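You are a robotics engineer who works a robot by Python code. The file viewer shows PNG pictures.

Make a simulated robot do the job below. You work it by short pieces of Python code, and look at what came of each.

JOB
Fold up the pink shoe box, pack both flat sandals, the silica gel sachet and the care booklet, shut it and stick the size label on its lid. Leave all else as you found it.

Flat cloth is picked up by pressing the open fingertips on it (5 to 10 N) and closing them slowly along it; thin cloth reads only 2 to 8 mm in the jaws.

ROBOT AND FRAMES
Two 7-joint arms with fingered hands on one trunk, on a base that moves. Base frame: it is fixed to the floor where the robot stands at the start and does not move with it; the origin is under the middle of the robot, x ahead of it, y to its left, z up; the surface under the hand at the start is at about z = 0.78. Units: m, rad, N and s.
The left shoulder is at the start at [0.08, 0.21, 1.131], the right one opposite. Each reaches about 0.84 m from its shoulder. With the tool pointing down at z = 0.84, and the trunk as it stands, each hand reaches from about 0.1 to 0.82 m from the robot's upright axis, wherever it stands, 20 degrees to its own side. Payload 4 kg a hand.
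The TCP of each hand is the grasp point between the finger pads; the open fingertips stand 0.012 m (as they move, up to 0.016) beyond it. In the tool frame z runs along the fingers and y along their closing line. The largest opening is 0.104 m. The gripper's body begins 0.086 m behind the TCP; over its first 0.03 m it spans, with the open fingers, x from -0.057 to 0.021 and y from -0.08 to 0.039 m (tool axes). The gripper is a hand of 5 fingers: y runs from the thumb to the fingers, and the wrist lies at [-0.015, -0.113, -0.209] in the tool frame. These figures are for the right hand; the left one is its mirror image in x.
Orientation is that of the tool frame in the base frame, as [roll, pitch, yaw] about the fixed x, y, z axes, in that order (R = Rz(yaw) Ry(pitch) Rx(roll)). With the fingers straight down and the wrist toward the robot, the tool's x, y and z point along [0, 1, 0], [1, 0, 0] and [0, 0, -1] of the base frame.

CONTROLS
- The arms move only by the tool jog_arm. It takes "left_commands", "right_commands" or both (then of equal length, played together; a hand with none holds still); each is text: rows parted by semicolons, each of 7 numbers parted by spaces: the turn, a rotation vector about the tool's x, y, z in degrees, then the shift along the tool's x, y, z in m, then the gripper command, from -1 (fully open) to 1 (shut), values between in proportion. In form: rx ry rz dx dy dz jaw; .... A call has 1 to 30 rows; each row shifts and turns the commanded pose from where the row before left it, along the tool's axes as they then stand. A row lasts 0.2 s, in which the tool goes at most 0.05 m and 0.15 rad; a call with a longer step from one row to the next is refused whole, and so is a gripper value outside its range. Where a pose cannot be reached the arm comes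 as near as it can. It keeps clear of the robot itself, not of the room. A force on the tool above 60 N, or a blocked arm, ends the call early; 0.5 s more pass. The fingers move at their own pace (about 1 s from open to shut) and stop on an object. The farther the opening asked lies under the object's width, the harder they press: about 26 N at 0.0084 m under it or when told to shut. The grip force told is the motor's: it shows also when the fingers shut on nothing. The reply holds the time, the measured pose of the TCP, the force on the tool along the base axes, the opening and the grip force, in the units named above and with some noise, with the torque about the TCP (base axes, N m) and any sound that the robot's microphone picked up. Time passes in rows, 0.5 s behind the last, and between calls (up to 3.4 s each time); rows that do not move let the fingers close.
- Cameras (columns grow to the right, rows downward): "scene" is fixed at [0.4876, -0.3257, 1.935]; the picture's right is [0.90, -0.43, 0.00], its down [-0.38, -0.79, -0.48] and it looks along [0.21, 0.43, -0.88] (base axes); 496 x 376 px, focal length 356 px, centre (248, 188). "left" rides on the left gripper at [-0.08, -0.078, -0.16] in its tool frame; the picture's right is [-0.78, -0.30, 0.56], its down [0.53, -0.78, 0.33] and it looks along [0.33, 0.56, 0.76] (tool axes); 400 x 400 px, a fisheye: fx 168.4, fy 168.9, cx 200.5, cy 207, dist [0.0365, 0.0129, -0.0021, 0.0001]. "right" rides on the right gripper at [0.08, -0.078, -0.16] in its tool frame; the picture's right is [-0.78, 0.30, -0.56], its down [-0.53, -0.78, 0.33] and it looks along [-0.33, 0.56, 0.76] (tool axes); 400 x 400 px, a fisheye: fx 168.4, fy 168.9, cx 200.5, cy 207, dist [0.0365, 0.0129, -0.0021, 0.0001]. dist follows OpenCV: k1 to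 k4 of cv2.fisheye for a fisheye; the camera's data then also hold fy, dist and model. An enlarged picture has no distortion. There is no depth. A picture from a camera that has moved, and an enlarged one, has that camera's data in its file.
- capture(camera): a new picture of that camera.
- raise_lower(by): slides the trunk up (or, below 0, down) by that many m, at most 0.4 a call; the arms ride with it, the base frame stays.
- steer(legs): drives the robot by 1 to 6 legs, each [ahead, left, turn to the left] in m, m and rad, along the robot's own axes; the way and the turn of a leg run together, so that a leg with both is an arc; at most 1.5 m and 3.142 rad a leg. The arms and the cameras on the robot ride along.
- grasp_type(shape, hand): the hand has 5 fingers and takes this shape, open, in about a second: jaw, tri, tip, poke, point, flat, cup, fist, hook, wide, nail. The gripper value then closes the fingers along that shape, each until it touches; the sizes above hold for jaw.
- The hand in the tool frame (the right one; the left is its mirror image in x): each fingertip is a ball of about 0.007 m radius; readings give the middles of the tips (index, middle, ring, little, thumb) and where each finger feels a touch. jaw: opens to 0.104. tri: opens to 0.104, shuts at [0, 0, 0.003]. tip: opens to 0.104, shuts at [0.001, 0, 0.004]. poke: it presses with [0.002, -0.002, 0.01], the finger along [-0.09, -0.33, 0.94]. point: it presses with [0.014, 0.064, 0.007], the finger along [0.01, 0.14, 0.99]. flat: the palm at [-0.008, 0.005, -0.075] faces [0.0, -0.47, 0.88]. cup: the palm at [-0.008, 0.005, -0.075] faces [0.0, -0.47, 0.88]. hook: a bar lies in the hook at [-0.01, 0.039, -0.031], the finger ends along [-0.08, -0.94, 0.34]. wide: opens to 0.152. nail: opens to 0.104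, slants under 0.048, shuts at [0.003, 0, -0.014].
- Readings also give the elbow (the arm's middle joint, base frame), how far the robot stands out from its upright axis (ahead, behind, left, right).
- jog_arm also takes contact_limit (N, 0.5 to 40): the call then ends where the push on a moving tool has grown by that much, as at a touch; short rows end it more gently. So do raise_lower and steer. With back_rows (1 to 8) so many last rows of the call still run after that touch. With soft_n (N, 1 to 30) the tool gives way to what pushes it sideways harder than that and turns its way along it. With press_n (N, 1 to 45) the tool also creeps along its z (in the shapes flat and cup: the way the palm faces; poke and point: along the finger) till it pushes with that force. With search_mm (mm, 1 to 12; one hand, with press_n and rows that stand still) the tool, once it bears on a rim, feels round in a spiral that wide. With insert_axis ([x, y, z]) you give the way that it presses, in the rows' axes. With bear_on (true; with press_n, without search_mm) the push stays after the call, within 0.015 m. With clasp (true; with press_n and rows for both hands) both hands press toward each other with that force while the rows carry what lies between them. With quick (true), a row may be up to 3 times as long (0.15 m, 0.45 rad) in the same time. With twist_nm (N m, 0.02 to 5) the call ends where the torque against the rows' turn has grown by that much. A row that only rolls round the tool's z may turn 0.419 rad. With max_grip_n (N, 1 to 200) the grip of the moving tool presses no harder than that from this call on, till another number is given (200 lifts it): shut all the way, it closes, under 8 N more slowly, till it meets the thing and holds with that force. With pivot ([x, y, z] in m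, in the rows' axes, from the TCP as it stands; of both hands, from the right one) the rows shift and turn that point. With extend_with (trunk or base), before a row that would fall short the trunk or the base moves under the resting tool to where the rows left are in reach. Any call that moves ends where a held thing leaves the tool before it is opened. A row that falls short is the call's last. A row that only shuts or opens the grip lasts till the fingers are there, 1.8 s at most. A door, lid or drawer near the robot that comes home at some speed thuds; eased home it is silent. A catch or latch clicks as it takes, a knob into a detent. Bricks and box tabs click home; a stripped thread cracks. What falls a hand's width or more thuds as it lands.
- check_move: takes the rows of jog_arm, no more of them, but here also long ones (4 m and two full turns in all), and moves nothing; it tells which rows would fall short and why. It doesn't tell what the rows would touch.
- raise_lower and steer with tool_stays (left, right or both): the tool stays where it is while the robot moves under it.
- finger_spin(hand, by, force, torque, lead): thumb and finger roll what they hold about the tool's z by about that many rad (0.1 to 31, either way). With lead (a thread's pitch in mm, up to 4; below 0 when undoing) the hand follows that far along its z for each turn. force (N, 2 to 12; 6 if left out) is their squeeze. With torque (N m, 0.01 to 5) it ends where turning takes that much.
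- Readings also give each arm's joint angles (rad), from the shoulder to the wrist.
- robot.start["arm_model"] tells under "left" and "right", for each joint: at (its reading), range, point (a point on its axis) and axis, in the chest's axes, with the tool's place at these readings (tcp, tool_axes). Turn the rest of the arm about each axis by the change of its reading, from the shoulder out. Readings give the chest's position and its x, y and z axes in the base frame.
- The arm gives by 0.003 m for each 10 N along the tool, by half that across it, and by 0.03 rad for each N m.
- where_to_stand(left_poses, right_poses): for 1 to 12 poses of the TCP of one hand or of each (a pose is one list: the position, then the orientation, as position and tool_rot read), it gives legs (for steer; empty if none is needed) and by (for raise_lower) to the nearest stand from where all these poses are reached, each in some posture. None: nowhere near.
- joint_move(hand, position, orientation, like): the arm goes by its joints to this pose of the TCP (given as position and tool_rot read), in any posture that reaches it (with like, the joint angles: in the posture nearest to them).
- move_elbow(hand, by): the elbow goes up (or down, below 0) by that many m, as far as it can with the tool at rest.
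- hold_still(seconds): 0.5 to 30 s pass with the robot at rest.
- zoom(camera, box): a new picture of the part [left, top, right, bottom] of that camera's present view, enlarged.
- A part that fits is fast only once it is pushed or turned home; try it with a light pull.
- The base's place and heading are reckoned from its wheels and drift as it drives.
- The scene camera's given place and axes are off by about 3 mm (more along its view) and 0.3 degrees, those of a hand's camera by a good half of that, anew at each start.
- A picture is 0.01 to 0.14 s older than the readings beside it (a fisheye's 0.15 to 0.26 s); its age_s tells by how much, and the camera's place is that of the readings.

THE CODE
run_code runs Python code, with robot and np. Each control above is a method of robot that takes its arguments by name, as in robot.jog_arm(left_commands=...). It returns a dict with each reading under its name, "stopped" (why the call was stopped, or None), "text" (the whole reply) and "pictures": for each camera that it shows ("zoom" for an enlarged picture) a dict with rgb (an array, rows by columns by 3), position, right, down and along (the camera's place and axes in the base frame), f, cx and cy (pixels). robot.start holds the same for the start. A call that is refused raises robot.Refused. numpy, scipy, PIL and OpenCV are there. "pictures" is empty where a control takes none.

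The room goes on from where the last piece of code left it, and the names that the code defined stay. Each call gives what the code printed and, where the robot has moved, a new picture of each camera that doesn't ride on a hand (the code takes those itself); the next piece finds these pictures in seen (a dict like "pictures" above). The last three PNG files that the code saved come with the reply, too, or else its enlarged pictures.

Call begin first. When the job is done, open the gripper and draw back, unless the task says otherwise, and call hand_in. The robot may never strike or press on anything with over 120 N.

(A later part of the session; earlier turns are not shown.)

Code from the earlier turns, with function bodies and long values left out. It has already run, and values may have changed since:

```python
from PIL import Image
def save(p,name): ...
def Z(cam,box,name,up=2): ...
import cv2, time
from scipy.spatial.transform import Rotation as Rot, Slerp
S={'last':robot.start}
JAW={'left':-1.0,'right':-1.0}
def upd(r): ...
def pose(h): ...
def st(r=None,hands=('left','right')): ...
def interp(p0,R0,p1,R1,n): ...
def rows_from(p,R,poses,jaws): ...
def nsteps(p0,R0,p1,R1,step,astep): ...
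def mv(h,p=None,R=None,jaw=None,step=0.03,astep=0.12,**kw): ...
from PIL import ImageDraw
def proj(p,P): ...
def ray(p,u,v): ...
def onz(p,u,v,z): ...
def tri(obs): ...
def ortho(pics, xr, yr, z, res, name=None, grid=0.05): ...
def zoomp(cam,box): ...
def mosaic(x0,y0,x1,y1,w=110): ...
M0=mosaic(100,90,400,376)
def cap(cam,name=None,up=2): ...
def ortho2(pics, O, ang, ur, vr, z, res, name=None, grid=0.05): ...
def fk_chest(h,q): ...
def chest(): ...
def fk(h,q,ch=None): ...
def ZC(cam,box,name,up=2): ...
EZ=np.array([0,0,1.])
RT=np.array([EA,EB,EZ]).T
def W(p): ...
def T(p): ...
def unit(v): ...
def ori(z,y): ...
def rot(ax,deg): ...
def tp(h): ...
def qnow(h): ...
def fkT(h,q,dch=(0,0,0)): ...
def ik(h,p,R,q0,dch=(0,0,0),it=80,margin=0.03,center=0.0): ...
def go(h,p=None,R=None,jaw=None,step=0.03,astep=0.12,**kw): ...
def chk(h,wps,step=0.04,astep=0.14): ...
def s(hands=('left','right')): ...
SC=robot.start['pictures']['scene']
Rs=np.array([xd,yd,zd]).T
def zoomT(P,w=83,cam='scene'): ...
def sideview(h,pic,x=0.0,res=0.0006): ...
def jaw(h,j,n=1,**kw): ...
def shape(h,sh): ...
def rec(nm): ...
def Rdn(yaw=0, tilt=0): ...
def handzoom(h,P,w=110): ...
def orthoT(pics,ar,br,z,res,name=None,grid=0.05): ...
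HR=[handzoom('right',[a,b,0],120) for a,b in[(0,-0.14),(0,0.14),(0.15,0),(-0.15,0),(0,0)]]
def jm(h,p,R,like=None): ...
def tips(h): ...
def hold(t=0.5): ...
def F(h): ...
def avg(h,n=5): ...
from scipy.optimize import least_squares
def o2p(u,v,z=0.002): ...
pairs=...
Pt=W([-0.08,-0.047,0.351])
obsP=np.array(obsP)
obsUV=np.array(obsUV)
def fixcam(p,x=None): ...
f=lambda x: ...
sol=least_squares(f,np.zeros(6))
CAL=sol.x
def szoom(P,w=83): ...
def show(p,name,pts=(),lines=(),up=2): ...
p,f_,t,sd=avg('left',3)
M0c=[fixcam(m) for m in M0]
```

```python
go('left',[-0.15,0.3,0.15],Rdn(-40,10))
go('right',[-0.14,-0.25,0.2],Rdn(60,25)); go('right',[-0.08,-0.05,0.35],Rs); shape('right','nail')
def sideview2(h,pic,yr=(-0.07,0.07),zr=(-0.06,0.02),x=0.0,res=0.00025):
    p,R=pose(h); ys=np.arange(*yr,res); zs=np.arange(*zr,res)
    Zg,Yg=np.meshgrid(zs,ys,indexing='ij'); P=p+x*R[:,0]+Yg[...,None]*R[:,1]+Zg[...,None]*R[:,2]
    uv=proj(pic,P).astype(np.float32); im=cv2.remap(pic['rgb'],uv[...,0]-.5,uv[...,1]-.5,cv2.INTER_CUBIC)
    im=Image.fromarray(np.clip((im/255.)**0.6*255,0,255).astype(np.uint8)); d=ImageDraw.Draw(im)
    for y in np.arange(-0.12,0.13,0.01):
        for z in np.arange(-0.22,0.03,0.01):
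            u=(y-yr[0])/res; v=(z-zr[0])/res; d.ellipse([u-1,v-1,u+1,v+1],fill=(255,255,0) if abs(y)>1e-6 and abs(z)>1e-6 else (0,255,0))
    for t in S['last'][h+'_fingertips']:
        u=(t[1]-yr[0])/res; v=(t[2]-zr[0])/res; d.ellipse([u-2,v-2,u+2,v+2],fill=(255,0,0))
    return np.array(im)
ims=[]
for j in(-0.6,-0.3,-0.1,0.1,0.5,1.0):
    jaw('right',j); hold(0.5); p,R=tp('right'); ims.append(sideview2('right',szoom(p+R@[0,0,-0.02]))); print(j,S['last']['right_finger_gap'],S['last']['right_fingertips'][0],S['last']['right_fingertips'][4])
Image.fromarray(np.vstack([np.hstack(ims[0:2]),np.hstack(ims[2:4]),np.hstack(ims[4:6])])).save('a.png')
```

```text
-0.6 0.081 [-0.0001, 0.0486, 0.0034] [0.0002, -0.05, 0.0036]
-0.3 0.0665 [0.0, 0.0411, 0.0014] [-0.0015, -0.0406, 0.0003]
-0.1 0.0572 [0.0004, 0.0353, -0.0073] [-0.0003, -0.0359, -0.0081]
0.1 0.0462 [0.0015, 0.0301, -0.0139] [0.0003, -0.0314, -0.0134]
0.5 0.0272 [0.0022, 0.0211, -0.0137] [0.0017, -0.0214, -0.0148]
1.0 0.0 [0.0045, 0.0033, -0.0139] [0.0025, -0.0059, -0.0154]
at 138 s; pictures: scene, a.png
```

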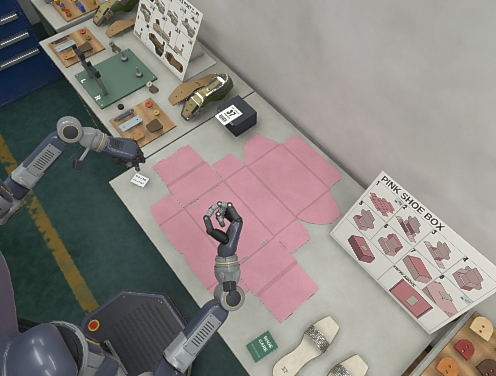

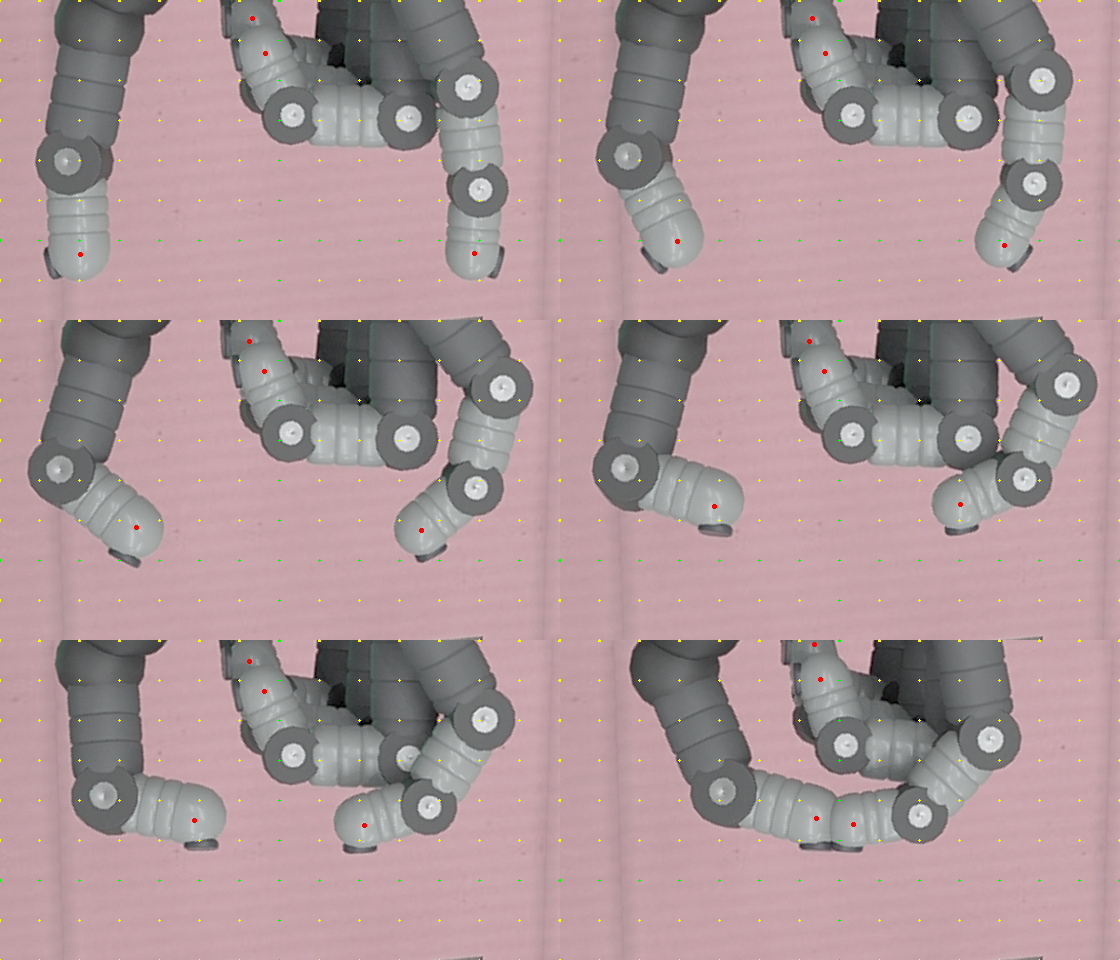

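```python
CMD={'left':None,'right':None}
def cur(h): return CMD[h] if CMD[h] is not None else tp(h)
def sync(h,n=3):
    ps=[];Rs_=[]
    for i in range(n):
        hold(0.5); p,R=tp(h); ps.append(p); Rs_.append(R)
    CMD[h]=(np.mean(ps,0),Rot.from_matrix(Rs_).mean().as_matrix()); return CMD[h]
def dense(start,wps,step,astep):
    out=[]; p0,R0=start
    for p,R in wps:
        p=p0 if p is None else np.array(p,float); R=R0 if R is None else R
        out+=interp(p0,R0,p,R,nsteps(p0,R0,p,R,step,astep)); p0,R0=p,R
    return out
def play(seqs,jaws=None,quiet=False,**kw):
    # seqs: {hand:[poses]} equal length
    n=len(next(iter(seqs.values()))); rows={}
    for h,ps in seqs.items():
        j=(jaws or {}).get(h,JAW[h]); js=list(j) if np.ndim(j) else [j]*n
        rows[h]=rows_from(*cur(h),ps,js); JAW[h]=js[-1]
    for i in range(0,n,30):
        r=upd(robot.jog_arm(**{h+'_commands':';'.join(rows[h][i:i+30]) for h in seqs},**kw))
        extra=[l for l in r['text'].split('\n') if not (':' in l and l.split(':')[0] in r)]
        if extra and not quiet: print('  >>',' | '.join(extra))
        for k in r:
            if 'sound' in k or 'heard' in k: print('  >>',k,r[k])
        if r['stopped']: break
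    for h,ps in seqs.items():
        CMD[h]=None if (r['stopped'] or 'press_n' in kw or 'soft_n' in kw) else ps[-1]
        if CMD[h] is not None:
            p,R=tp(h); e=np.linalg.norm(p-ps[-1][0]); ea=np.linalg.norm(Rot.from_matrix(R.T@ps[-1][1]).as_rotvec())
            if e>0.005 or ea>0.04:
                print('  !! %s off by'%h,p-ps[-1][0],round(ea,3),'F',F(h).round(1))
                if np.linalg.norm(F(h))<2.5: CMD[h]=None
    return r
def path(h,wps,jaw=None,step=0.03,astep=0.12,**kw):
    if jaw is not None: JAW[h]=jaw
    return play({h:dense(cur(h),wps,step,astep)},**kw)
def go(h,p=None,R=None,jaw=None,step=0.03,astep=0.12,**kw): return path(h,[(p,R)],jaw,step,astep,**kw)
def by(h,d,**kw): return go(h,cur(h)[0]+np.array(d,float),**kw)
def fine(h,p,R,**kw):
    go(h,p,R,**kw); sync(h); return go(h,p,R,step=0.01)
def press(h,n,rows=3,**kw):
    r=upd(robot.jog_arm(**{h+'_commands':';'.join(['0 0 0 0 0 0 %.3f'%JAW[h]]*rows)},press_n=n,**kw)); CMD[h]=None; return r
def jm(h,p,R,like=None):
    kw={} if like is None else {'like':[float(x) for x in like]}
    CMD[h]=None
    return upd(robot.joint_move(hand=h,position=[float(x) for x in W(p)],orientation=[float(x) for x in Rot.from_matrix(RT@R).as_euler('xyz')],**kw))
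def chk(h,wps):
    rows=rows_from(*cur(h),[(np.array(p,float),R) for p,R in wps],[JAW[h]]*len(wps))
    t=robot.check_move(**{h+'_commands':';'.join(rows)})['text']; return t.split('\n')[0]
def at(R,tool_pt,P): return np.array(P,float)-R@np.array(tool_pt,float)
# left: press on the front wall
RL=Rdn(-60,10)
print(chk('left',[([-0.14,0.03,0.05],RL),([-0.14,0.03,0.012],RL)]))
jaw('right',0.1)
RR=Rdn(90,7); NAIL=np.array([0.0003,-0.027,-0.0062])
pr=at(RR,NAIL,[-0.135,-0.228,0.02])
print(chk('right',[([-0.135,-0.2,0.15],RR),(pr,RR)]))
```

```text
every row is in reach
every row is in reach
at 139 s; pictures: scene
```

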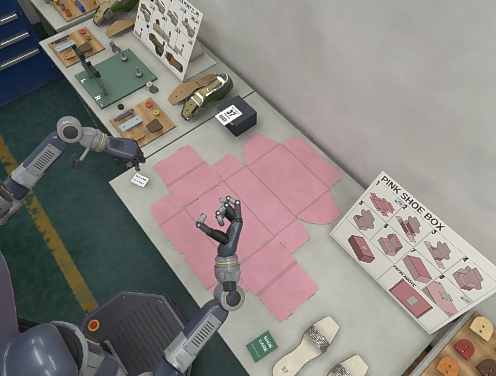

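```python
path('right',[([-0.135,-0.2,0.15],RR),(pr,RR)])
path('left',[([-0.14,0.03,0.06],RL),([-0.14,0.03,0.018],RL)])
r=press('left',12,bear_on=True); s()
fine('right',at(RR,NAIL,[-0.135,-0.228,0.006]),RR)
r=press('right',3); s(); print(tips('right')[[0,4]])
def hz(h,P,w=70):
    p=robot.capture(camera=h)['pictures'][h]; uv=proj(p,W(P))
    u=np.clip(uv[0]-w/2,0,400-w); v=np.clip(uv[1]-w/2,0,400-w)
    return zoomp(h,[u,v,u+w,v+w])
def bright(im,g=0.7): return Image.fromarray(np.clip((np.array(im)/255.)**g*255,0,255).astype(np.uint8))
bright(show(hz('right',[-0.135,-0.21,0.005]),None)).save('a.png')
```

```text
!! right off by [ 0.0023 -0.0001 -0.0048] 0.004 F [ 0.4 -0.1 -0.5]
t 149.5 stopped: None {}
  left p [-0.1401  0.032   0.0126] z [ 0.09 -0.16 -0.98] y [ 0.49 -0.85  0.19] F [-1.1 -0.8 13.1] gap 0.0 gf 0.0 q [ 1.08  0.33 -1.58  1.55  0.88 -0.87 -0.77] {'left_touch': [[-0.0057, 0.0036, 0.0107], None, None, None, None]}
  right p [-0.1322 -0.201   0.0128] z [-0.    0.13 -0.99] y [-0.    0.99  0.13] F [-1.   0.2 -0.6] gap 0.045 gf 0.0 q [ 1.09  0.81 -1.52  1.18  1.64 -1.29 -1.62] {}
t 154.0 stopped: None {}
  left p [-0.1414  0.0333  0.013 ] z [ 0.09 -0.16 -0.98] y [ 0.49 -0.85  0.18] F [-2.5  0.1 10. ] gap 0.0 gf 0.1 q [ 1.08  0.34 -1.58  1.55  0.88 -0.88 -0.78] {'left_touch': [[-0.0048, 0.005, 0.0113], None, None, None, None]}
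  right p [-0.1338 -0.2    -0.0014] z [ 0.    0.13 -0.99] y [-0.    0.99  0.13] F [ 0.1  0.2 -0.3] gap 0.045 gf 0.0 q [ 1.08  0.79 -1.52  1.14  1.63 -1.28 -1.66] {}
[[-0.1352 -0.1723  0.0156]
 [-0.1349 -0.2322  0.0092]]
at 154 s; pictures: scene, a.png
```

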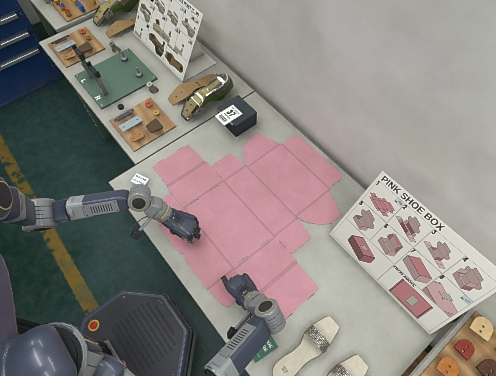

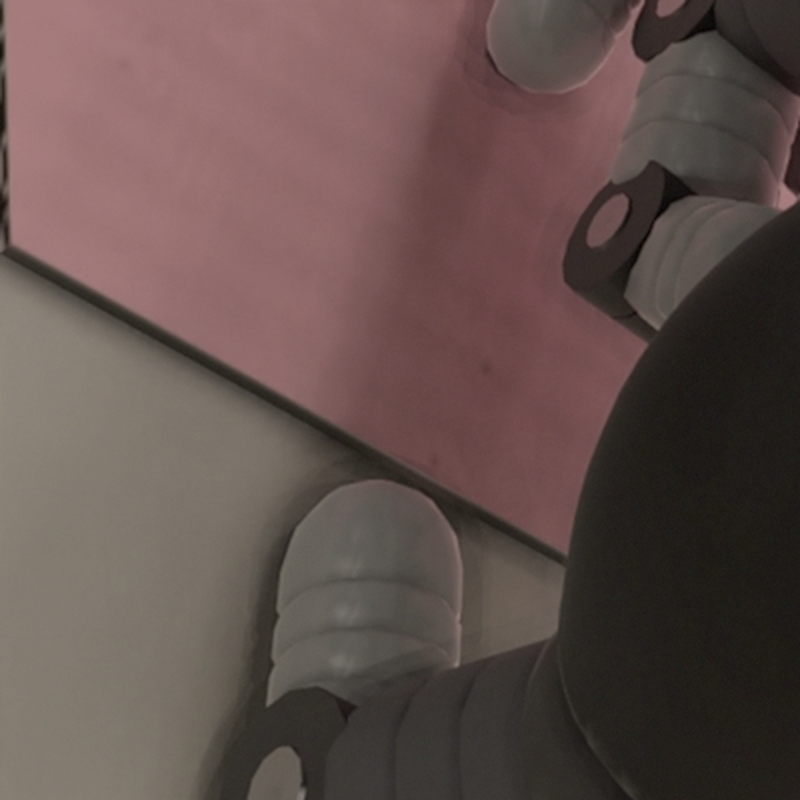

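```python
def rel(h,d,n=1,**kw):
    p,R=tp(h); dl=R.T@np.array(d,float)/n
    r=upd(robot.jog_arm(**{h+'_commands':';'.join(['0 0 0 %.5f %.5f %.5f %.3f'%(*dl,JAW[h])]*n)},**kw)); CMD[h]=None
    if r['stopped']: print(' >>',r['stopped'])
    return r
def tl(h,i=None):
    r=S['last']; t=tips(h); print(h,'tcp',tp(h)[0],'tip',t[i] if i is not None else t[[0,4]].ravel(),'F',F(h).round(1),'touch',r.get(h+'_touch'))
press('right',3,rows=6); tl('right',4)
for k in range(6):
    rel('right',[0,0.003,0],2,press_n=3,insert_axis=[float(x) for x in tp('right')[1].T@[0,0,-1]]) if False else rel('right',[0,0.003,0],2,press_n=3); tl('right',4)
    if F('right')[1]<-6: break
bright(show(hz('right',[-0.135,-0.21,0.005]),None)).save('a.png')
```

```text
right tcp [-0.1331 -0.1986 -0.004 ] tip [-0.1342 -0.2308  0.0067] F [-0.1 -0.6  2.6] touch [None, None, None, None, [-0.0024, -0.0334, -0.007]]
right tcp [-0.1339 -0.1972 -0.0026] tip [-0.1344 -0.2311  0.0068] F [-0.3 -0.4  3.7] touch [None, None, None, None, [-0.0026, -0.0337, -0.0068]]
right tcp [-0.1328 -0.1934 -0.0025] tip [-0.1337 -0.2266  0.0089] F [-1.6  1.1  2.2] touch [None, None, None, None, [-0.0036, -0.0338, -0.0073]]
right tcp [-0.1332 -0.1904 -0.0009] tip [-0.1338 -0.2233  0.0091] F [ 0.6 -0.6  3.5] touch [None, None, None, None, [-0.0014, -0.033, -0.008]]
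right tcp [-0.1341 -0.1903 -0.0021] tip [-0.1347 -0.2232  0.0081] F [ 0.  -5.6  3.1] touch [None, None, None, None, [-0.0006, -0.0299, -0.0073]]
right tcp [-0.1336 -0.1884 -0.0027] tip [-0.1342 -0.2213  0.0075] F [-0.3 -7.9  3.2] touch [None, None, None, None, [-0.0016, -0.0279, -0.0069]]
at 160 s; pictures: scene, a.png
```

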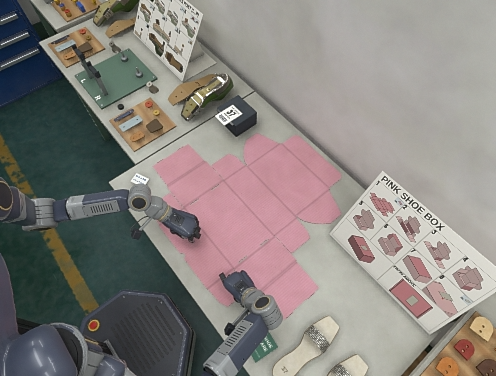

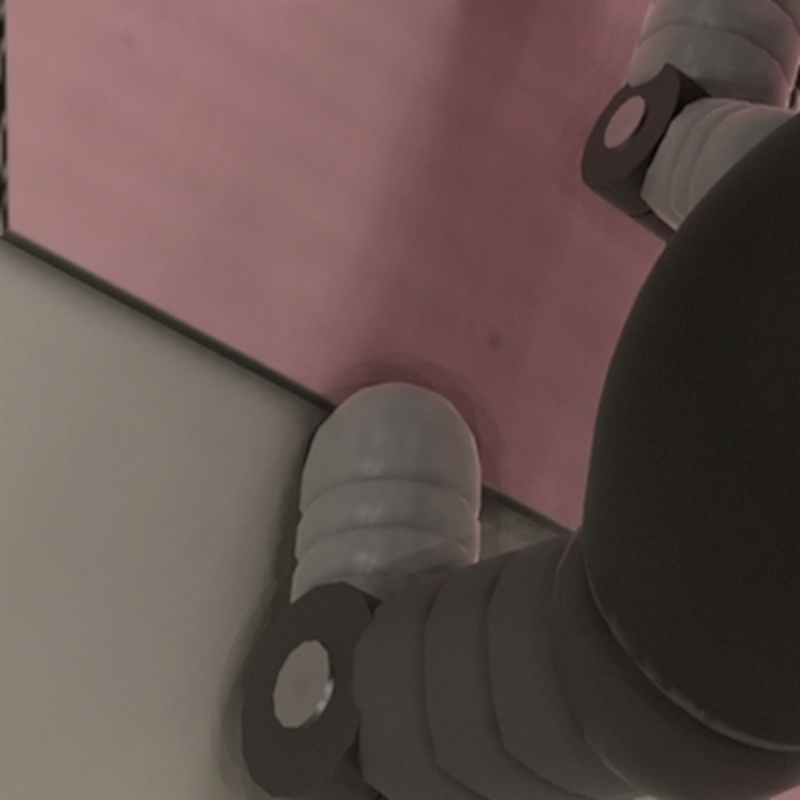

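```python
for k in range(3):
    z0=0.005*k; z1=z0+0.005
    db=np.sqrt(0.085**2-z0**2)-np.sqrt(0.085**2-z1**2)
    rel('right',[0,db,0.005],3); tl('right',4)
bright(show(hz('right',[-0.135,-0.2,0.01],100),None)).save('a.png')
```

```text
right tcp [-0.1337 -0.1879  0.0017] tip [-0.1344 -0.2208  0.0119] F [ 0.4 -8.7  0.4] touch [None, None, None, None, [-0.002, -0.0266, -0.0061]]
right tcp [-0.1329 -0.1884  0.0067] tip [-0.1347 -0.2192  0.0178] F [ 0.5 -8.4  1.4] touch [None, None, None, None, [-0.0023, -0.0249, -0.007]]
right tcp [-0.1326 -0.1856  0.0109] tip [-0.1336 -0.2183  0.0212] F [-0.4 -7.   0.9] touch [None, None, None, None, [-0.0023, -0.0271, -0.0062]]
at 163 s; pictures: scene, a.png
```

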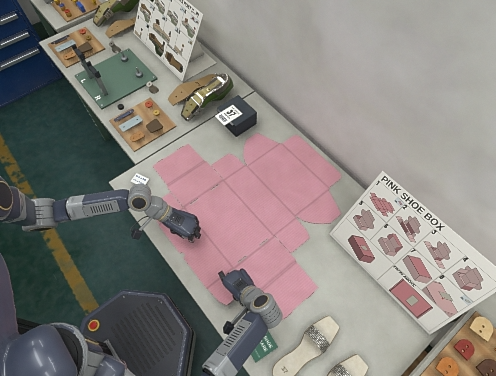

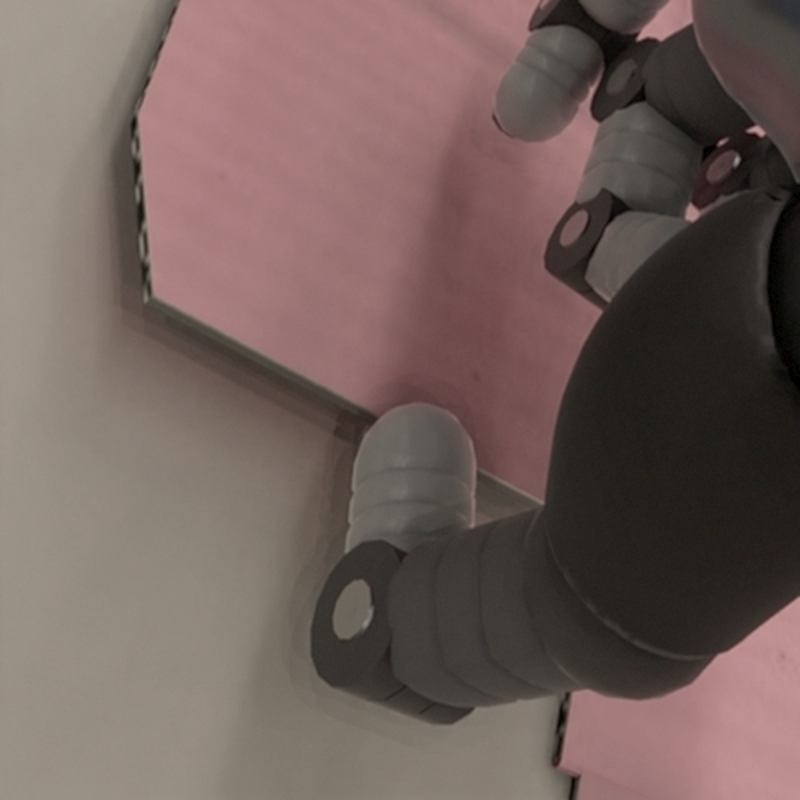

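```python
def arcd(r,t0,t1): 
    t0,t1=np.radians([t0,t1]); return r*(np.cos(t0)-np.cos(t1)), r*(np.sin(t1)-np.sin(t0))
th=10
for t1 in(20,30,40,50,60,70):
    d,z=arcd(0.085,th,t1); rel('right',[0,d,z],4); th=t1; print(t1,end=' '); tl('right',4)
bright(show(hz('right',[-0.135,-0.17,0.04],130),None)).save('a.png')
bright(show(hz('left',[-0.135,-0.17,0.04],130),None)).save('b.png')
```

```text
20 right tcp [-0.134  -0.1834  0.0246] tip [-0.135  -0.2171  0.0345] F [-0.7 -9.3  2.2] touch [None, None, None, None, [-0.0011, -0.0263, -0.0051]]
30 right tcp [-0.1336 -0.1763  0.0383] tip [-0.1354 -0.2091  0.0496] F [-2.1 -8.3  2.9] touch [None, None, None, None, [-0.0027, -0.0266, -0.0057]]
40 right tcp [-0.1329 -0.1671  0.0531] tip [-0.1346 -0.1999  0.0644] F [-1.4 -7.1  3.6] touch [None, None, None, None, [-0.0021, -0.0261, -0.0055]]
50 right tcp [-0.1329 -0.1568  0.0641] tip [-0.1347 -0.1895  0.0756] F [-2.7 -7.4  7. ] touch [None, None, None, None, [-0.0028, -0.0251, -0.0056]]
60 right tcp [-0.1332 -0.1442  0.0722] tip [-0.1349 -0.177   0.0836] F [-1.8 -5.   4.6] touch [None, None, None, None, [-0.0023, -0.0255, -0.0062]]
70 right tcp [-0.1319 -0.1295  0.0792] tip [-0.1318 -0.1632  0.0899] F [-0.9 -1.3  2.6] touch [None, None, None, None, [-0.0032, -0.0269, -0.0066]]
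at 170 s; pictures: scene, a.png, b.png
```

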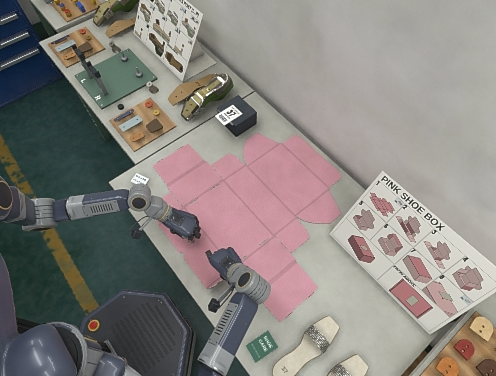

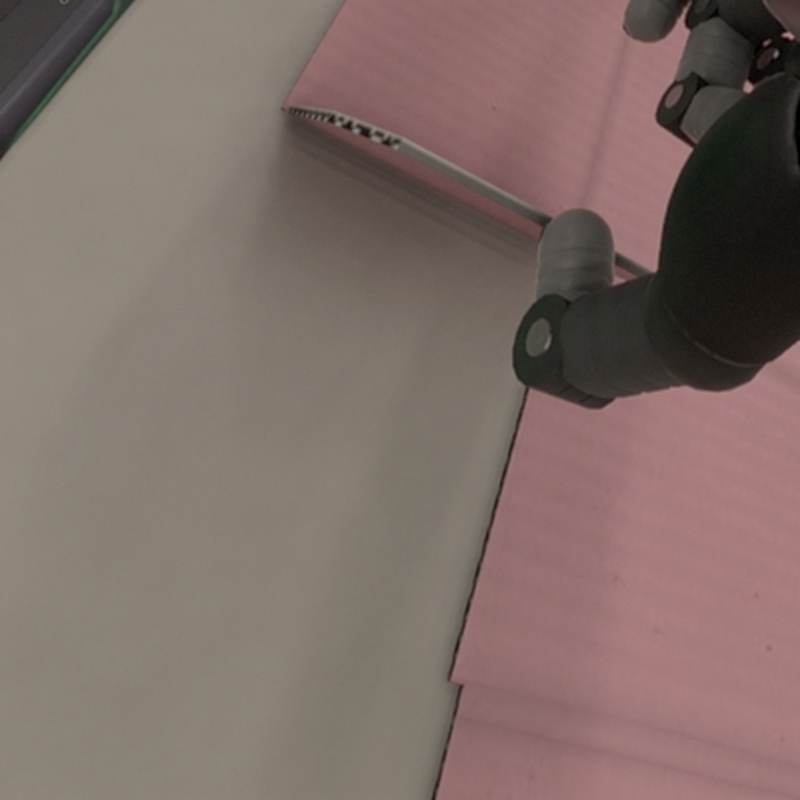

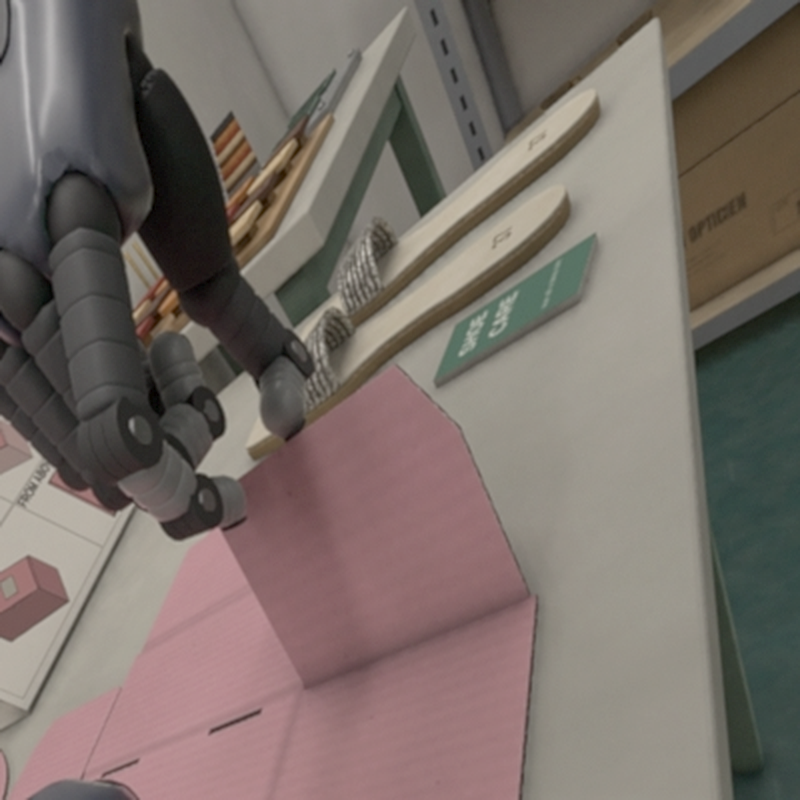

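```python
BOX=dict(x=0.0005,y=0.011,yaw=0.15,F=0,B=0,eFL=0,eFR=0,eBL=0,eBR=0,L=0,R=0,L1=0,L2=0,R1=0,R2=0,lid=0,wL=0,wR=0,tuck=0)
HX=0.0895;EY=0.143;WY=0.147;HZ=0.0015
def Tf(R=np.eye(3),t=(0,0,0)):
    M=np.eye(4);M[:3,:3]=R;M[:3,3]=t;return M
def hinge(pt,ax,deg):
    R=rot(ax,deg); pt=np.array([pt[0],pt[1],HZ]); return Tf(R,pt-R@pt)
def frames(B=None):
    B=B or BOX; M={}; M['base']=Tf(rot(EZ,B['yaw']),(B['x'],B['y'],0))
    M['F']=M['base']@hinge((-HX,0),(0,1,0),B['F']); M['B']=M['base']@hinge((HX,0),(0,-1,0),B['B'])
    for sd,sg in(('L',1),('R',-1)):
        M['eF'+sd]=M['F']@hinge((0,sg*EY),(sg,0,0),B['eF'+sd]); M['eB'+sd]=M['B']@hinge((0,sg*EY),(sg,0,0),B['eB'+sd])
        M[sd]=M['base']@hinge((0,sg*WY),(sg,0,0),B[sd]); M[sd+'1']=M[sd]@hinge((0,sg*0.256),(sg,0,0),B[sd+'1']); M[sd+'2']=M[sd+'1']@hinge((0,sg*0.2635),(sg,0,0),B[sd+'2'])
    M['lid']=M['B']@hinge((0.1985,0),(0,-1,0),B['lid']); M['tuck']=M['lid']@hinge((0.3725,0),(0,-1,0),B['tuck'])
    for sd,sg in(('L',1),('R',-1)): M['w'+sd]=M['lid']@hinge((0,sg*0.135),(sg,0,0),B['w'+sd])
    return M
def rect(x0,x1,y0,y1): return [(x0,y0),(x1,y0),(x1,y1),(x0,y1)]
POLY={'base':rect(-HX,HX,-WY,WY),'F':rect(-0.197,-HX,-EY,EY),'B':rect(HX,0.1985,-EY,EY),'lid':rect(0.1985,0.3725,-0.135,0.135),
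 'tuck':[(0.3725,-0.131),(0.435,-0.131),(0.448,-0.126),(0.453,-0.113),(0.453,0.113),(0.448,0.126),(0.435,0.131),(0.3725,0.131)]}
for sd,sg in(('L',1),('R',-1)):
    for w,sx in(('F',-1),('B',1)): POLY['e'+w+sd]=[(sx*x,sg*y) for x,y in[(0.0925,EY),(0.0925,0.228),(0.179,0.228),(0.191,0.203),(0.195,EY)]]
    POLY[sd]=rect(-0.0905,0.0905,sg*WY,sg*0.256); POLY[sd+'1']=rect(-0.087,0.087,sg*0.256,sg*0.2635)
    POLY[sd+'2']=[(-0.087,sg*0.2635),(0.087,sg*0.2635),(0.083,sg*0.3685),(-0.083,sg*0.3685)]
    POLY['w'+sd]=[(x,sg*y) for x,y in[(0.2005,0.135),(0.205,0.157),(0.22,0.186),(0.245,0.212),(0.275,0.235),(0.332,0.235),(0.368,0.135)]]
def bp(panel,x,y,n=0.0,B=None):  # blank coords -> T; n>0 = inner side
    return (frames(B)[panel]@np.array([x,y,HZ+n,1]))[:3]
def outl(B=None,only=None):
    M=frames(B); return [np.array([(M[k]@np.array([x,y,HZ,1]))[:3] for x,y in POLY[k]+POLY[k][:1]]) for k in POLY if only is None or k in only]
def look(P,name='a.png',cams=('left','right'),w=130,sw=110,ov=True,only=None,pts=()):
    ims=[];ps={}
    for c in cams:
        p=szoom(P,sw) if c=='scene' else hz(c,P,w); ps[c]=p
        im=show(p,None,pts,outl(only=only) if ov else ()); im=bright(im,0.8) if c!='scene' else im
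        a=np.zeros((800,im.width,3),np.uint8); a[:im.height]=np.array(im); ims.append(a)
    Image.fromarray(np.hstack(ims)).save(name); S['pics']=ps; return ps
rel('right',[0,-0.02,0.006],4); rel('right',[0,-0.03,0.0],3); tl('right',4)
BOX['eFR']=50
ps=look([-0.135,-0.17,0.04])
```

```text
right tcp [-0.1326 -0.1791  0.0829] tip [-0.1343 -0.2128  0.0929] F [-0.8  0.6  0.2] touch None
at 172 s; pictures: scene, a.png
```

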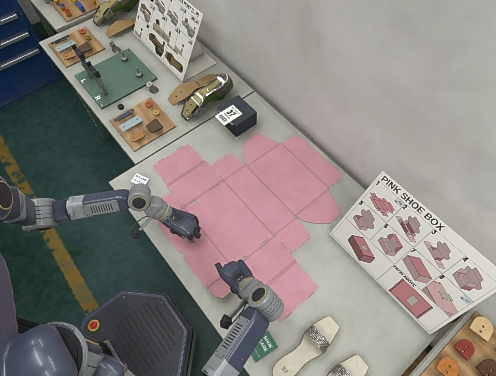

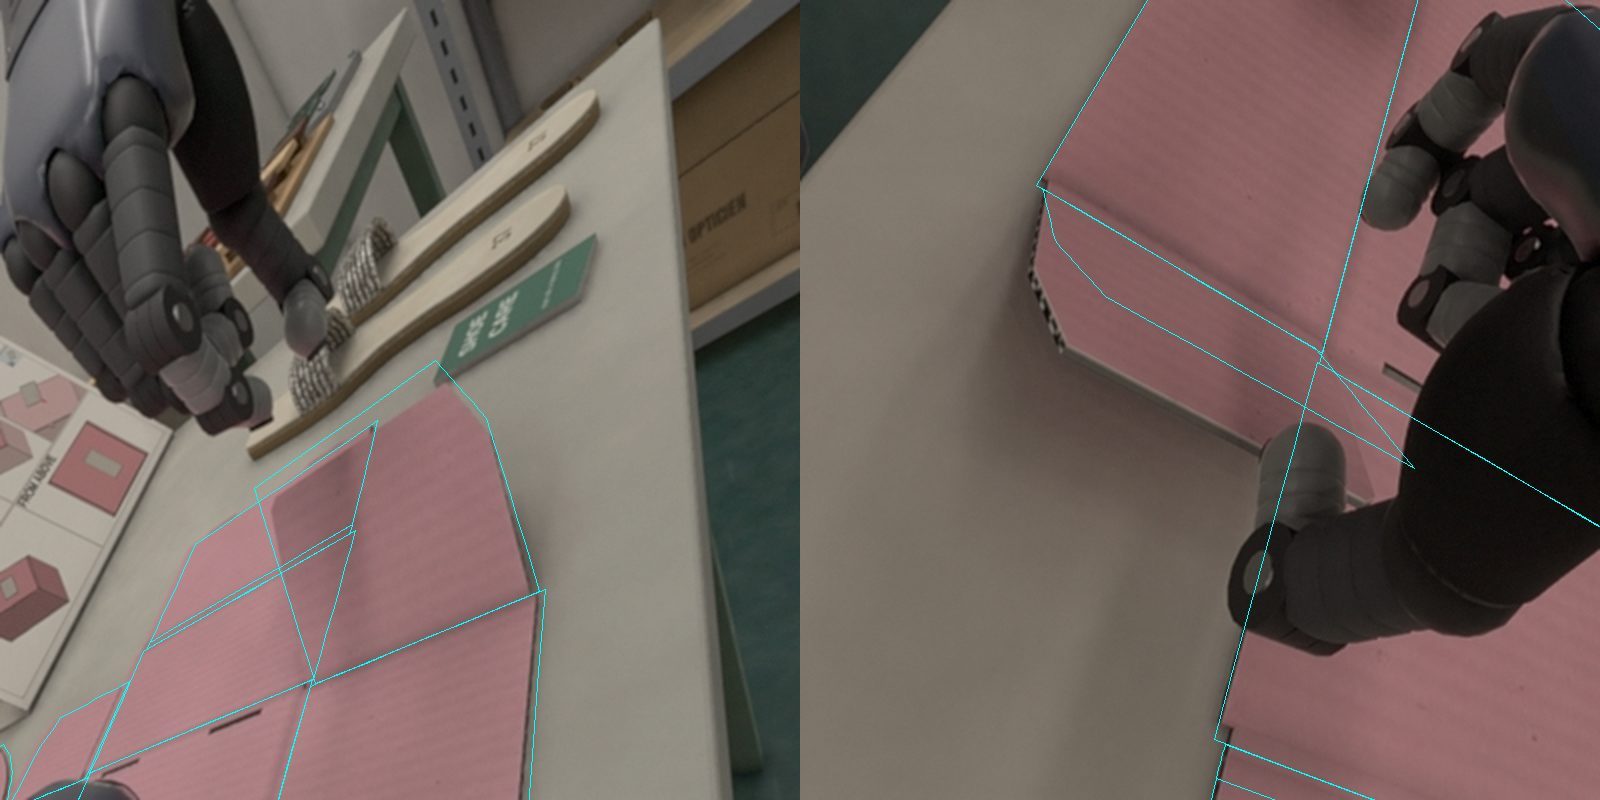

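```python
def fit(keys,obs,apply=True):
    # obs: (cam,panel,x,y,U,V) with U,V in the shown picture (2x)
    off={};o=0
    for c,p in S['pics'].items(): off[c]=o; o+=p['rgb'].shape[1]*2
    sc={'x':0.001,'y':0.001}
    def f(v):
        B=dict(BOX); B.update({k:BOX[k]+x*sc.get(k,1) for k,x in zip(keys,v)})
        return np.r_[np.concatenate([proj(S['pics'][c],W(bp(pn,x,y,0,B)))*2-[U-off[c],V] for c,pn,x,y,U,V in obs]),0.01*np.array(v)]
    sol=least_squares(f,np.zeros(len(keys))); res={k:round(BOX[k]+x*sc.get(k,1),4) for k,x in zip(keys,sol.x)}
    print(res,'resid',sol.fun[:-len(keys)].round(0))
    if apply: BOX.update(res)
fit(['eFR'],[('right','eFR',-0.179,-0.228,1062,350),('left','eFR',-0.179,-0.228,447,383)])
THB=np.array([0.0003,-0.0314,-0.0134])
# thumb ball behind the ear, radius 0.068; hand leans so the index stays clear
def earpt(th,r,off=0.009,a=-0.135):
    t=np.radians(th); return np.array([a,-0.132-r*np.cos(t)-off*np.sin(t),HZ+r*np.sin(t)-off*np.cos(t)])
shape('right','poke'); PK=np.array([0.002,0.0,0.0033])
RP=Rdn(90,65)
print(chk('right',[(at(RP,PK,[-0.135,-0.25,0.08]),RP),(at(RP,PK,earpt(37,0.075,0.02)),RP),(at(RP,PK,earpt(90,0.07)),Rdn(90,50)),(at(RP,PK,earpt(135,0.07)),Rdn(90,30))]))
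```

```text
{'eFR': np.float64(39.9976)} resid [ 4.  4.  6. -8.]
right hand would fall short: row 1, 2 (row 1: joint 6 at its end (1 is at the shoulder); short by 0.011 m and 0.157 rad; another posture of the arm reaches the last pose; with extend_with the robot looks for a place from which the rows are in reach)
at 174 s; pictures: scene
```

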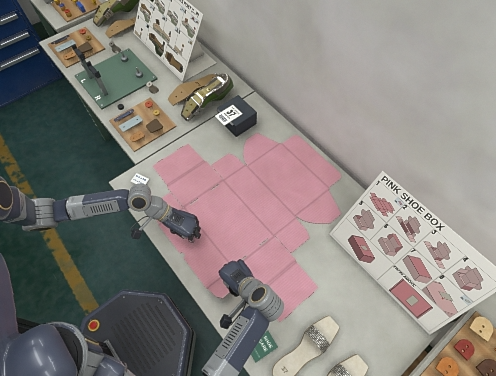

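```python
MCP=[(0.008,0.030,-0.083),(-0.011,0.033,-0.083),(-0.03,0.029,-0.087),(-0.047,0.022,-0.092)]; TB=(0.004,-0.028,-0.105)
curl=[[(-0.010,0.033,-0.032),(-0.01,0.004,-0.031),(-0.009,-0.004,-0.047)],[(-0.027,0.026,-0.038),(-0.026,0.0,-0.039),(-0.025,-0.007,-0.055)],[(-0.041,0.02,-0.048),(-0.039,0.0,-0.046),(-0.037,-0.008,-0.062)]]
HM={'jaw-1':[[(0.007,0.044,-0.039),(0.006,0.053,-0.014),(0.006,0.058,0.003)],[(-0.011,0.062,-0.043),(-0.011,0.065,-0.014),(-0.011,0.059,0.004)],[(-0.029,0.05,-0.042),(-0.028,0.057,-0.017),(-0.028,0.059,0)],[(-0.045,0.042,-0.055),(-0.044,0.051,-0.034),(-0.043,0.057,-0.018)],[(0.002,-0.043,-0.053),(0,-0.055,-0.02),(0,-0.06,0.002)]],
'jaw1':[[(0.007,0.016,-0.037),(0.007,0.009,-0.012),(0.007,0.005,0.004)],[(-0.011,0.032,-0.032),(-0.011,0.017,-0.008),(-0.011,0.004,0.003)],[(-0.029,0.02,-0.038),(-0.028,0.011,-0.014),(-0.027,0.006,0)],[(-0.045,0.014,-0.05),(-0.044,0.01,-0.028),(-0.043,0.008,-0.012)],[(0.002,-0.03,-0.05),(0,-0.015,-0.019),(0,-0.005,0.002)]],
'flat':[[(0.011,0.063,-0.053),(0.012,0.08,-0.035),(0.013,0.0935,-0.023)],[(-0.011,0.068,-0.05),(-0.011,0.087,-0.028),(-0.011,0.1,-0.013)],[(-0.032,0.063,-0.054),(-0.033,0.081,-0.034),(-0.033,0.0945,-0.02)],[(-0.051,0.047,-0.062),(-0.054,0.061,-0.044),(-0.056,0.0715,-0.03)],[(0.028,0.005,-0.07),(0.038,0.035,-0.058),(0.043,0.056,-0.044)]],
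'poke':[[(0.005,0.017,-0.036),(0.003,0.01,-0.012),(0.002,0.001,0.0033)]]+curl+[[(0.004,-0.043,-0.053),(0.006,-0.015,-0.029),(0.006,-0.003,-0.041)]],
'point':[[(0.011,0.053,-0.045),(0.013,0.063,-0.021),(0.0144,0.066,-0.0015)]]+[[(a[0][0],a[0][1]-0.012,a[0][2]-0.002),(a[1][0],a[1][1]-0.006,a[1][2]-0.004),(a[2][0],a[2][1]-0.004,a[2][2]-0.004)] for a in curl]+[[(0.014,-0.012,-0.06),(0.017,0.015,-0.038),(0.018,0.033,-0.027)]],
'nail-1':[[(0.004,0.048,-0.04),(0.002,0.055,-0.015),(0.001,0.059,0.002)]]+curl+[[(0.002,-0.044,-0.053),(0,-0.056,-0.02),(0,-0.059,0.003)]],
'nail0.1':[[(0.004,0.057,-0.041),(0.003,0.046,-0.02),(0.0015,0.030,-0.014)]]+curl+[[(0.002,-0.045,-0.055),(0,-0.054,-0.023),(0,-0.0314,-0.0134)]],
'nail1':[[(0.005,0.038,-0.035),(0.005,0.02,-0.016),(0.0045,0.004,-0.014)]]+curl+[[(0.002,-0.043,-0.054),(0.002,-0.03,-0.022),(0.002,-0.007,-0.015)]]}
def hm(sh,j=-1):
    if sh in('jaw','tri'): t=(j+1)/2; return np.array(HM['jaw-1'])*(1-t)+np.array(HM['jaw1'])*t
    if sh=='tip': t=(j+1)/2; a=np.array(HM['jaw-1'])*(1-t)+np.array(HM['jaw1'])*t; a[1:4]=curl; a[0,:,0]=0.002; return a
    if sh=='nail':
        if j<0.1: t=(j+1)/1.1; return np.array(HM['nail-1'])*(1-t)+np.array(HM['nail0.1'])*t
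        t=(j-0.1)/0.9; return np.array(HM['nail0.1'])*(1-t)+np.array(HM['nail1'])*t
    return np.array(HM[sh])
def spheres(h,sh,j=-1):
    C=[];f=hm(sh,j)
    def seg(a,b,r0,r1,n,nm):
        for t in np.linspace(0,1,n): C.append((np.array(a)*(1-t)+np.array(b)*t,r0*(1-t)+r1*t,nm))
    for i,nm in enumerate(['index','middle','ring','little']):
        seg(MCP[i],f[i][0],0.009,0.0085,7,nm+'P'); seg(f[i][0],f[i][1],0.008,0.0075,5,nm+'M'); seg(f[i][1],f[i][2],0.0075,0.007,4,nm+'T')
        seg((-0.015+(MCP[i][0]+0.019)*0.55,-0.048,-0.122),MCP[i],0.018,0.011,7,'palm')
    seg(TB,f[4][0],0.015,0.011,6,'thumbP'); seg(f[4][0],f[4][1],0.009,0.009,5,'thumbM'); seg(f[4][1],f[4][2],0.008,0.007,4,'thumbT')
    seg((-0.015,-0.1135,-0.209),(-0.015,-0.072,-0.154),0.04,0.034,4,'wrist')
    seg((0.02,-0.095,-0.185),(0.08,-0.082,-0.168),0.012,0.012,5,'cam'); C.append((np.array([0.083,-0.084,-0.168]),0.022,'cam'))
    P=np.array([c[0] for c in C]); 
    if h=='left': P=P*[-1,1,1]
    return P,np.array([c[1] for c in C]),[c[2] for c in C]
def polydist(P,poly):
    poly=np.array(poly); A=poly; Bq=np.roll(poly,-1,0); d=Bq-A
    t=np.clip(((P[:,None,:2]-A)*d).sum(-1)/(d*d).sum(-1),0,1); e=np.linalg.norm(P[:,None,:2]-(A+t[...,None]*d),axis=-1).min(1)
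    cr=d[:,0]*(P[:,None,1]-A[:,1])-d[:,1]*(P[:,None,0]-A[:,0]); ins=(cr>=0).all(1)|(cr<=0).all(1)
    return np.hypot(np.where(ins,0,e),P[:,2]-HZ)-0.0015
OBST={'disp':([0.25,0.285,0],[0.37,0.41,0.085]),'board':([0.24,-0.72,0],[0.46,-0.235,0.33]),'wall':([0.48,-2,-1],[1,2,2]),'sandals':([-0.22,-0.64,0],[0.06,-0.415,0.045]),'table':([-0.248,-2,-0.04],[0.48,2,0]),'nbL':([-0.11,0.46,0],[0.4,1.0,0.07])}
def body(h,p,R,sh,j=-1,q=None,dch=(0,0,0)):
    P,r,nm=spheres(h,sh,j); P=p+P@R.T; nm=list(nm)
    if q is not None:
        _,_,pts,_=fkT(h,q,dch); A=np.r_[np.linspace(pts[1],pts[3],6),np.linspace(pts[3],pts[4],3),np.linspace(pts[4],pts[5],7)]
        P=np.r_[P,A]; r=np.r_[r,[0.055]*6,[0.052]*3,[0.043]*7]; nm+=['upper']*6+['elbow']*3+['fore']*7
    return P,r,nm
def clear(bd,B=None,thr=0.012,other=None,skip=()):
    P,r,nm=bd; M=frames(B); out=[]
    for k in POLY:
        if k in skip: continue
        L=(P-M[k][:3,3])@M[k][:3,:3]; d=polydist(L,POLY[k])-r; i=d.argmin()
        if d[i]<thr: out.append('%s/%s %.0f'%(k,nm[i],d[i]*1000))
    for k,(lo,hi) in OBST.items():
        if k in skip: continue
        d=np.linalg.norm(P-np.clip(P,lo,hi),axis=1)-r; i=d.argmin()
        if d[i]<thr: out.append('%s/%s %.0f'%(k,nm[i],d[i]*1000))
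    if other is not None:
        D=np.linalg.norm(P[:,None]-other[0],axis=-1)-r[:,None]-other[1]; i,k=np.unravel_index(D.argmin(),D.shape)
        if D.min()<0.03: out.append('OTHER %s/%s %.0f'%(nm[i],other[2][k],D.min()*1000))
    return out
OTH={'left':'right','right':'left'}
def nowbody(h): return body(h,*tp(h),S['last'][h+'_shape'],JAW[h],qnow(h))
def sim(h,wps,sh=None,j=None,q0=None,other='now',dch=(0,0,0),thr=0.008,skip=()):
    # wps: (p,R) or (p,R,{box changes})
    sh=sh or S['last'][h+'_shape']; j=JAW[h] if j is None else j; q=qnow(h) if q0 is None else np.array(q0,float)
    ob=nowbody(OTH[h]) if isinstance(other,str) else other; B=dict(BOX); prev=fkT(h,q,dch)[:2]
    for w in wps:
        p,R=np.array(w[0],float),w[1]
        if len(w)>2: B.update(w[2])
        for pp,RR_ in dense(prev,[(p,R)],0.06,0.3): q,e1,e2=ik(h,pp,RR_,q,dch,it=25,center=0.05)
        prev=(p,R)
        print(p.round(3),w[2] if len(w)>2 else '','q',q.round(1),'' if e1<0.003 and e2<0.02 else 'UNREACH %.3f %.2f'%(e1,e2),clear(body(h,p,R,sh,j,q,dch),B,thr,ob,skip))
    return q
PT=np.array([0.0144,0.066,-0.0015])
def mx(h,v): return np.array(v,float)*([-1,1,1] if h=='left' else 1)
wps=[]
for th,tilt,r_,off in[(40,35,0.075,0.03),(40,35,0.075,0.009),(65,35,0.07,0.009),(90,30,0.068,0.009),(115,25,0.068,0.009),(135,20,0.068,0.009)]:
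    R=Rdn(80,tilt); wps.append((at(R,PT,bp('eFR',-0.135,-EY-r_,-off,dict(BOX,eFR=th))),R,{'eFR':th}))
sim('right',wps,'point')
print(chk('right',[w[:2] for w in wps]))
```

```text
[-0.129 -0.264 -0.012] {'eFR': 40} q [ 0.9  0.7 -1.1  0.4  1.9 -1.6 -2.2]  ['sandals/wrist -6', 'table/middleM 8']
[-0.129 -0.25   0.004] {'eFR': 40} q [ 1.   0.7 -1.1  0.6  1.9 -1.6 -2.1]  ['eFR/indexT -1']
[-0.129 -0.225  0.022] {'eFR': 65} q [ 1.1  0.6 -1.1  0.8  1.8 -1.6 -2. ]  ['eFR/indexT 1']
[-0.13  -0.199  0.035] {'eFR': 90} q [ 1.1  0.6 -1.2  1.   1.7 -1.5 -1.8]  ['eFR/indexT 1']
[-0.13  -0.173  0.038] {'eFR': 115} q [ 1.2  0.5 -1.2  1.2  1.6 -1.4 -1.7]  ['eFR/indexT 0']
[-0.131 -0.154  0.032] {'eFR': 135} q [ 1.1  0.5 -1.3  1.3  1.5 -1.4 -1.6]  ['eFR/indexT 0']
every row is in reach
at 174 s; pictures: scene
```

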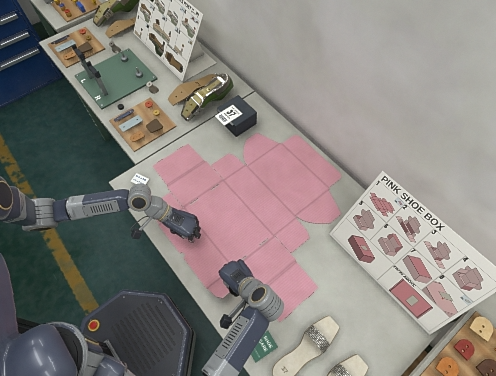

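```python
wps=[]
for th,tilt,r_,off in[(40,18,0.095,0.022),(45,18,0.078,0.010),(65,18,0.072,0.009),(90,18,0.068,0.009),(115,18,0.068,0.009),(135,18,0.068,0.009)]:
    R=Rdn(75,tilt); wps.append((at(R,PT,bp('eFR',-0.135,-EY-r_,-off,dict(BOX,eFR=th))),R,{'eFR':th}))
sim('right',wps,'point')
go('right',wps[0][0]+[0,0,0.09],wps[0][1]); shape('right','point')
path('right',[w[:2] for w in wps],step=0.012); tl('right',0); hold(1); print(F('right'))
BOX['eFR']=135; look([-0.135,-0.13,0.04],'a.png')
path('right',[(wps[-1][0]+[0,-0.01,0.03],wps[-1][1]),(wps[-1][0]+[0,-0.09,0.06],wps[-1][1])],step=0.015)
BOX['eFR']=100; look([-0.135,-0.13,0.04],'b.png');
```

```text
[-0.136 -0.283  0.024] {'eFR': 40} q [ 1.3  0.7 -1.3  1.1  1.7 -1.4 -1.8]  []
[-0.136 -0.258  0.028] {'eFR': 45} q [ 1.3  0.7 -1.3  1.1  1.7 -1.4 -1.7]  ['eFR/indexT -1']
[-0.136 -0.235  0.041] {'eFR': 65} q [ 1.3  0.7 -1.4  1.2  1.6 -1.4 -1.6]  ['eFR/indexT 1']
[-0.136 -0.205  0.048] {'eFR': 90} q [ 1.3  0.6 -1.4  1.3  1.6 -1.4 -1.5]  ['eFR/indexT 1']
[-0.136 -0.176  0.045] {'eFR': 115} q [ 1.3  0.6 -1.4  1.4  1.5 -1.3 -1.5]  ['eFR/indexT 1']
[-0.136 -0.155  0.034] {'eFR': 135} q [ 1.3  0.5 -1.4  1.4  1.5 -1.3 -1.5]  ['eFR/indexT 1']
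right tcp [-0.1371 -0.1552  0.0335] tip [-0.1349 -0.0937  0.0524] F [ 0.5 -1.3  0.4] touch [[0.0192, 0.0706, 0.0052], None, None, None, None]
[-0.2208 -0.8725  0.9   ]
at 185 s; pictures: scene, a.png, b.png
```

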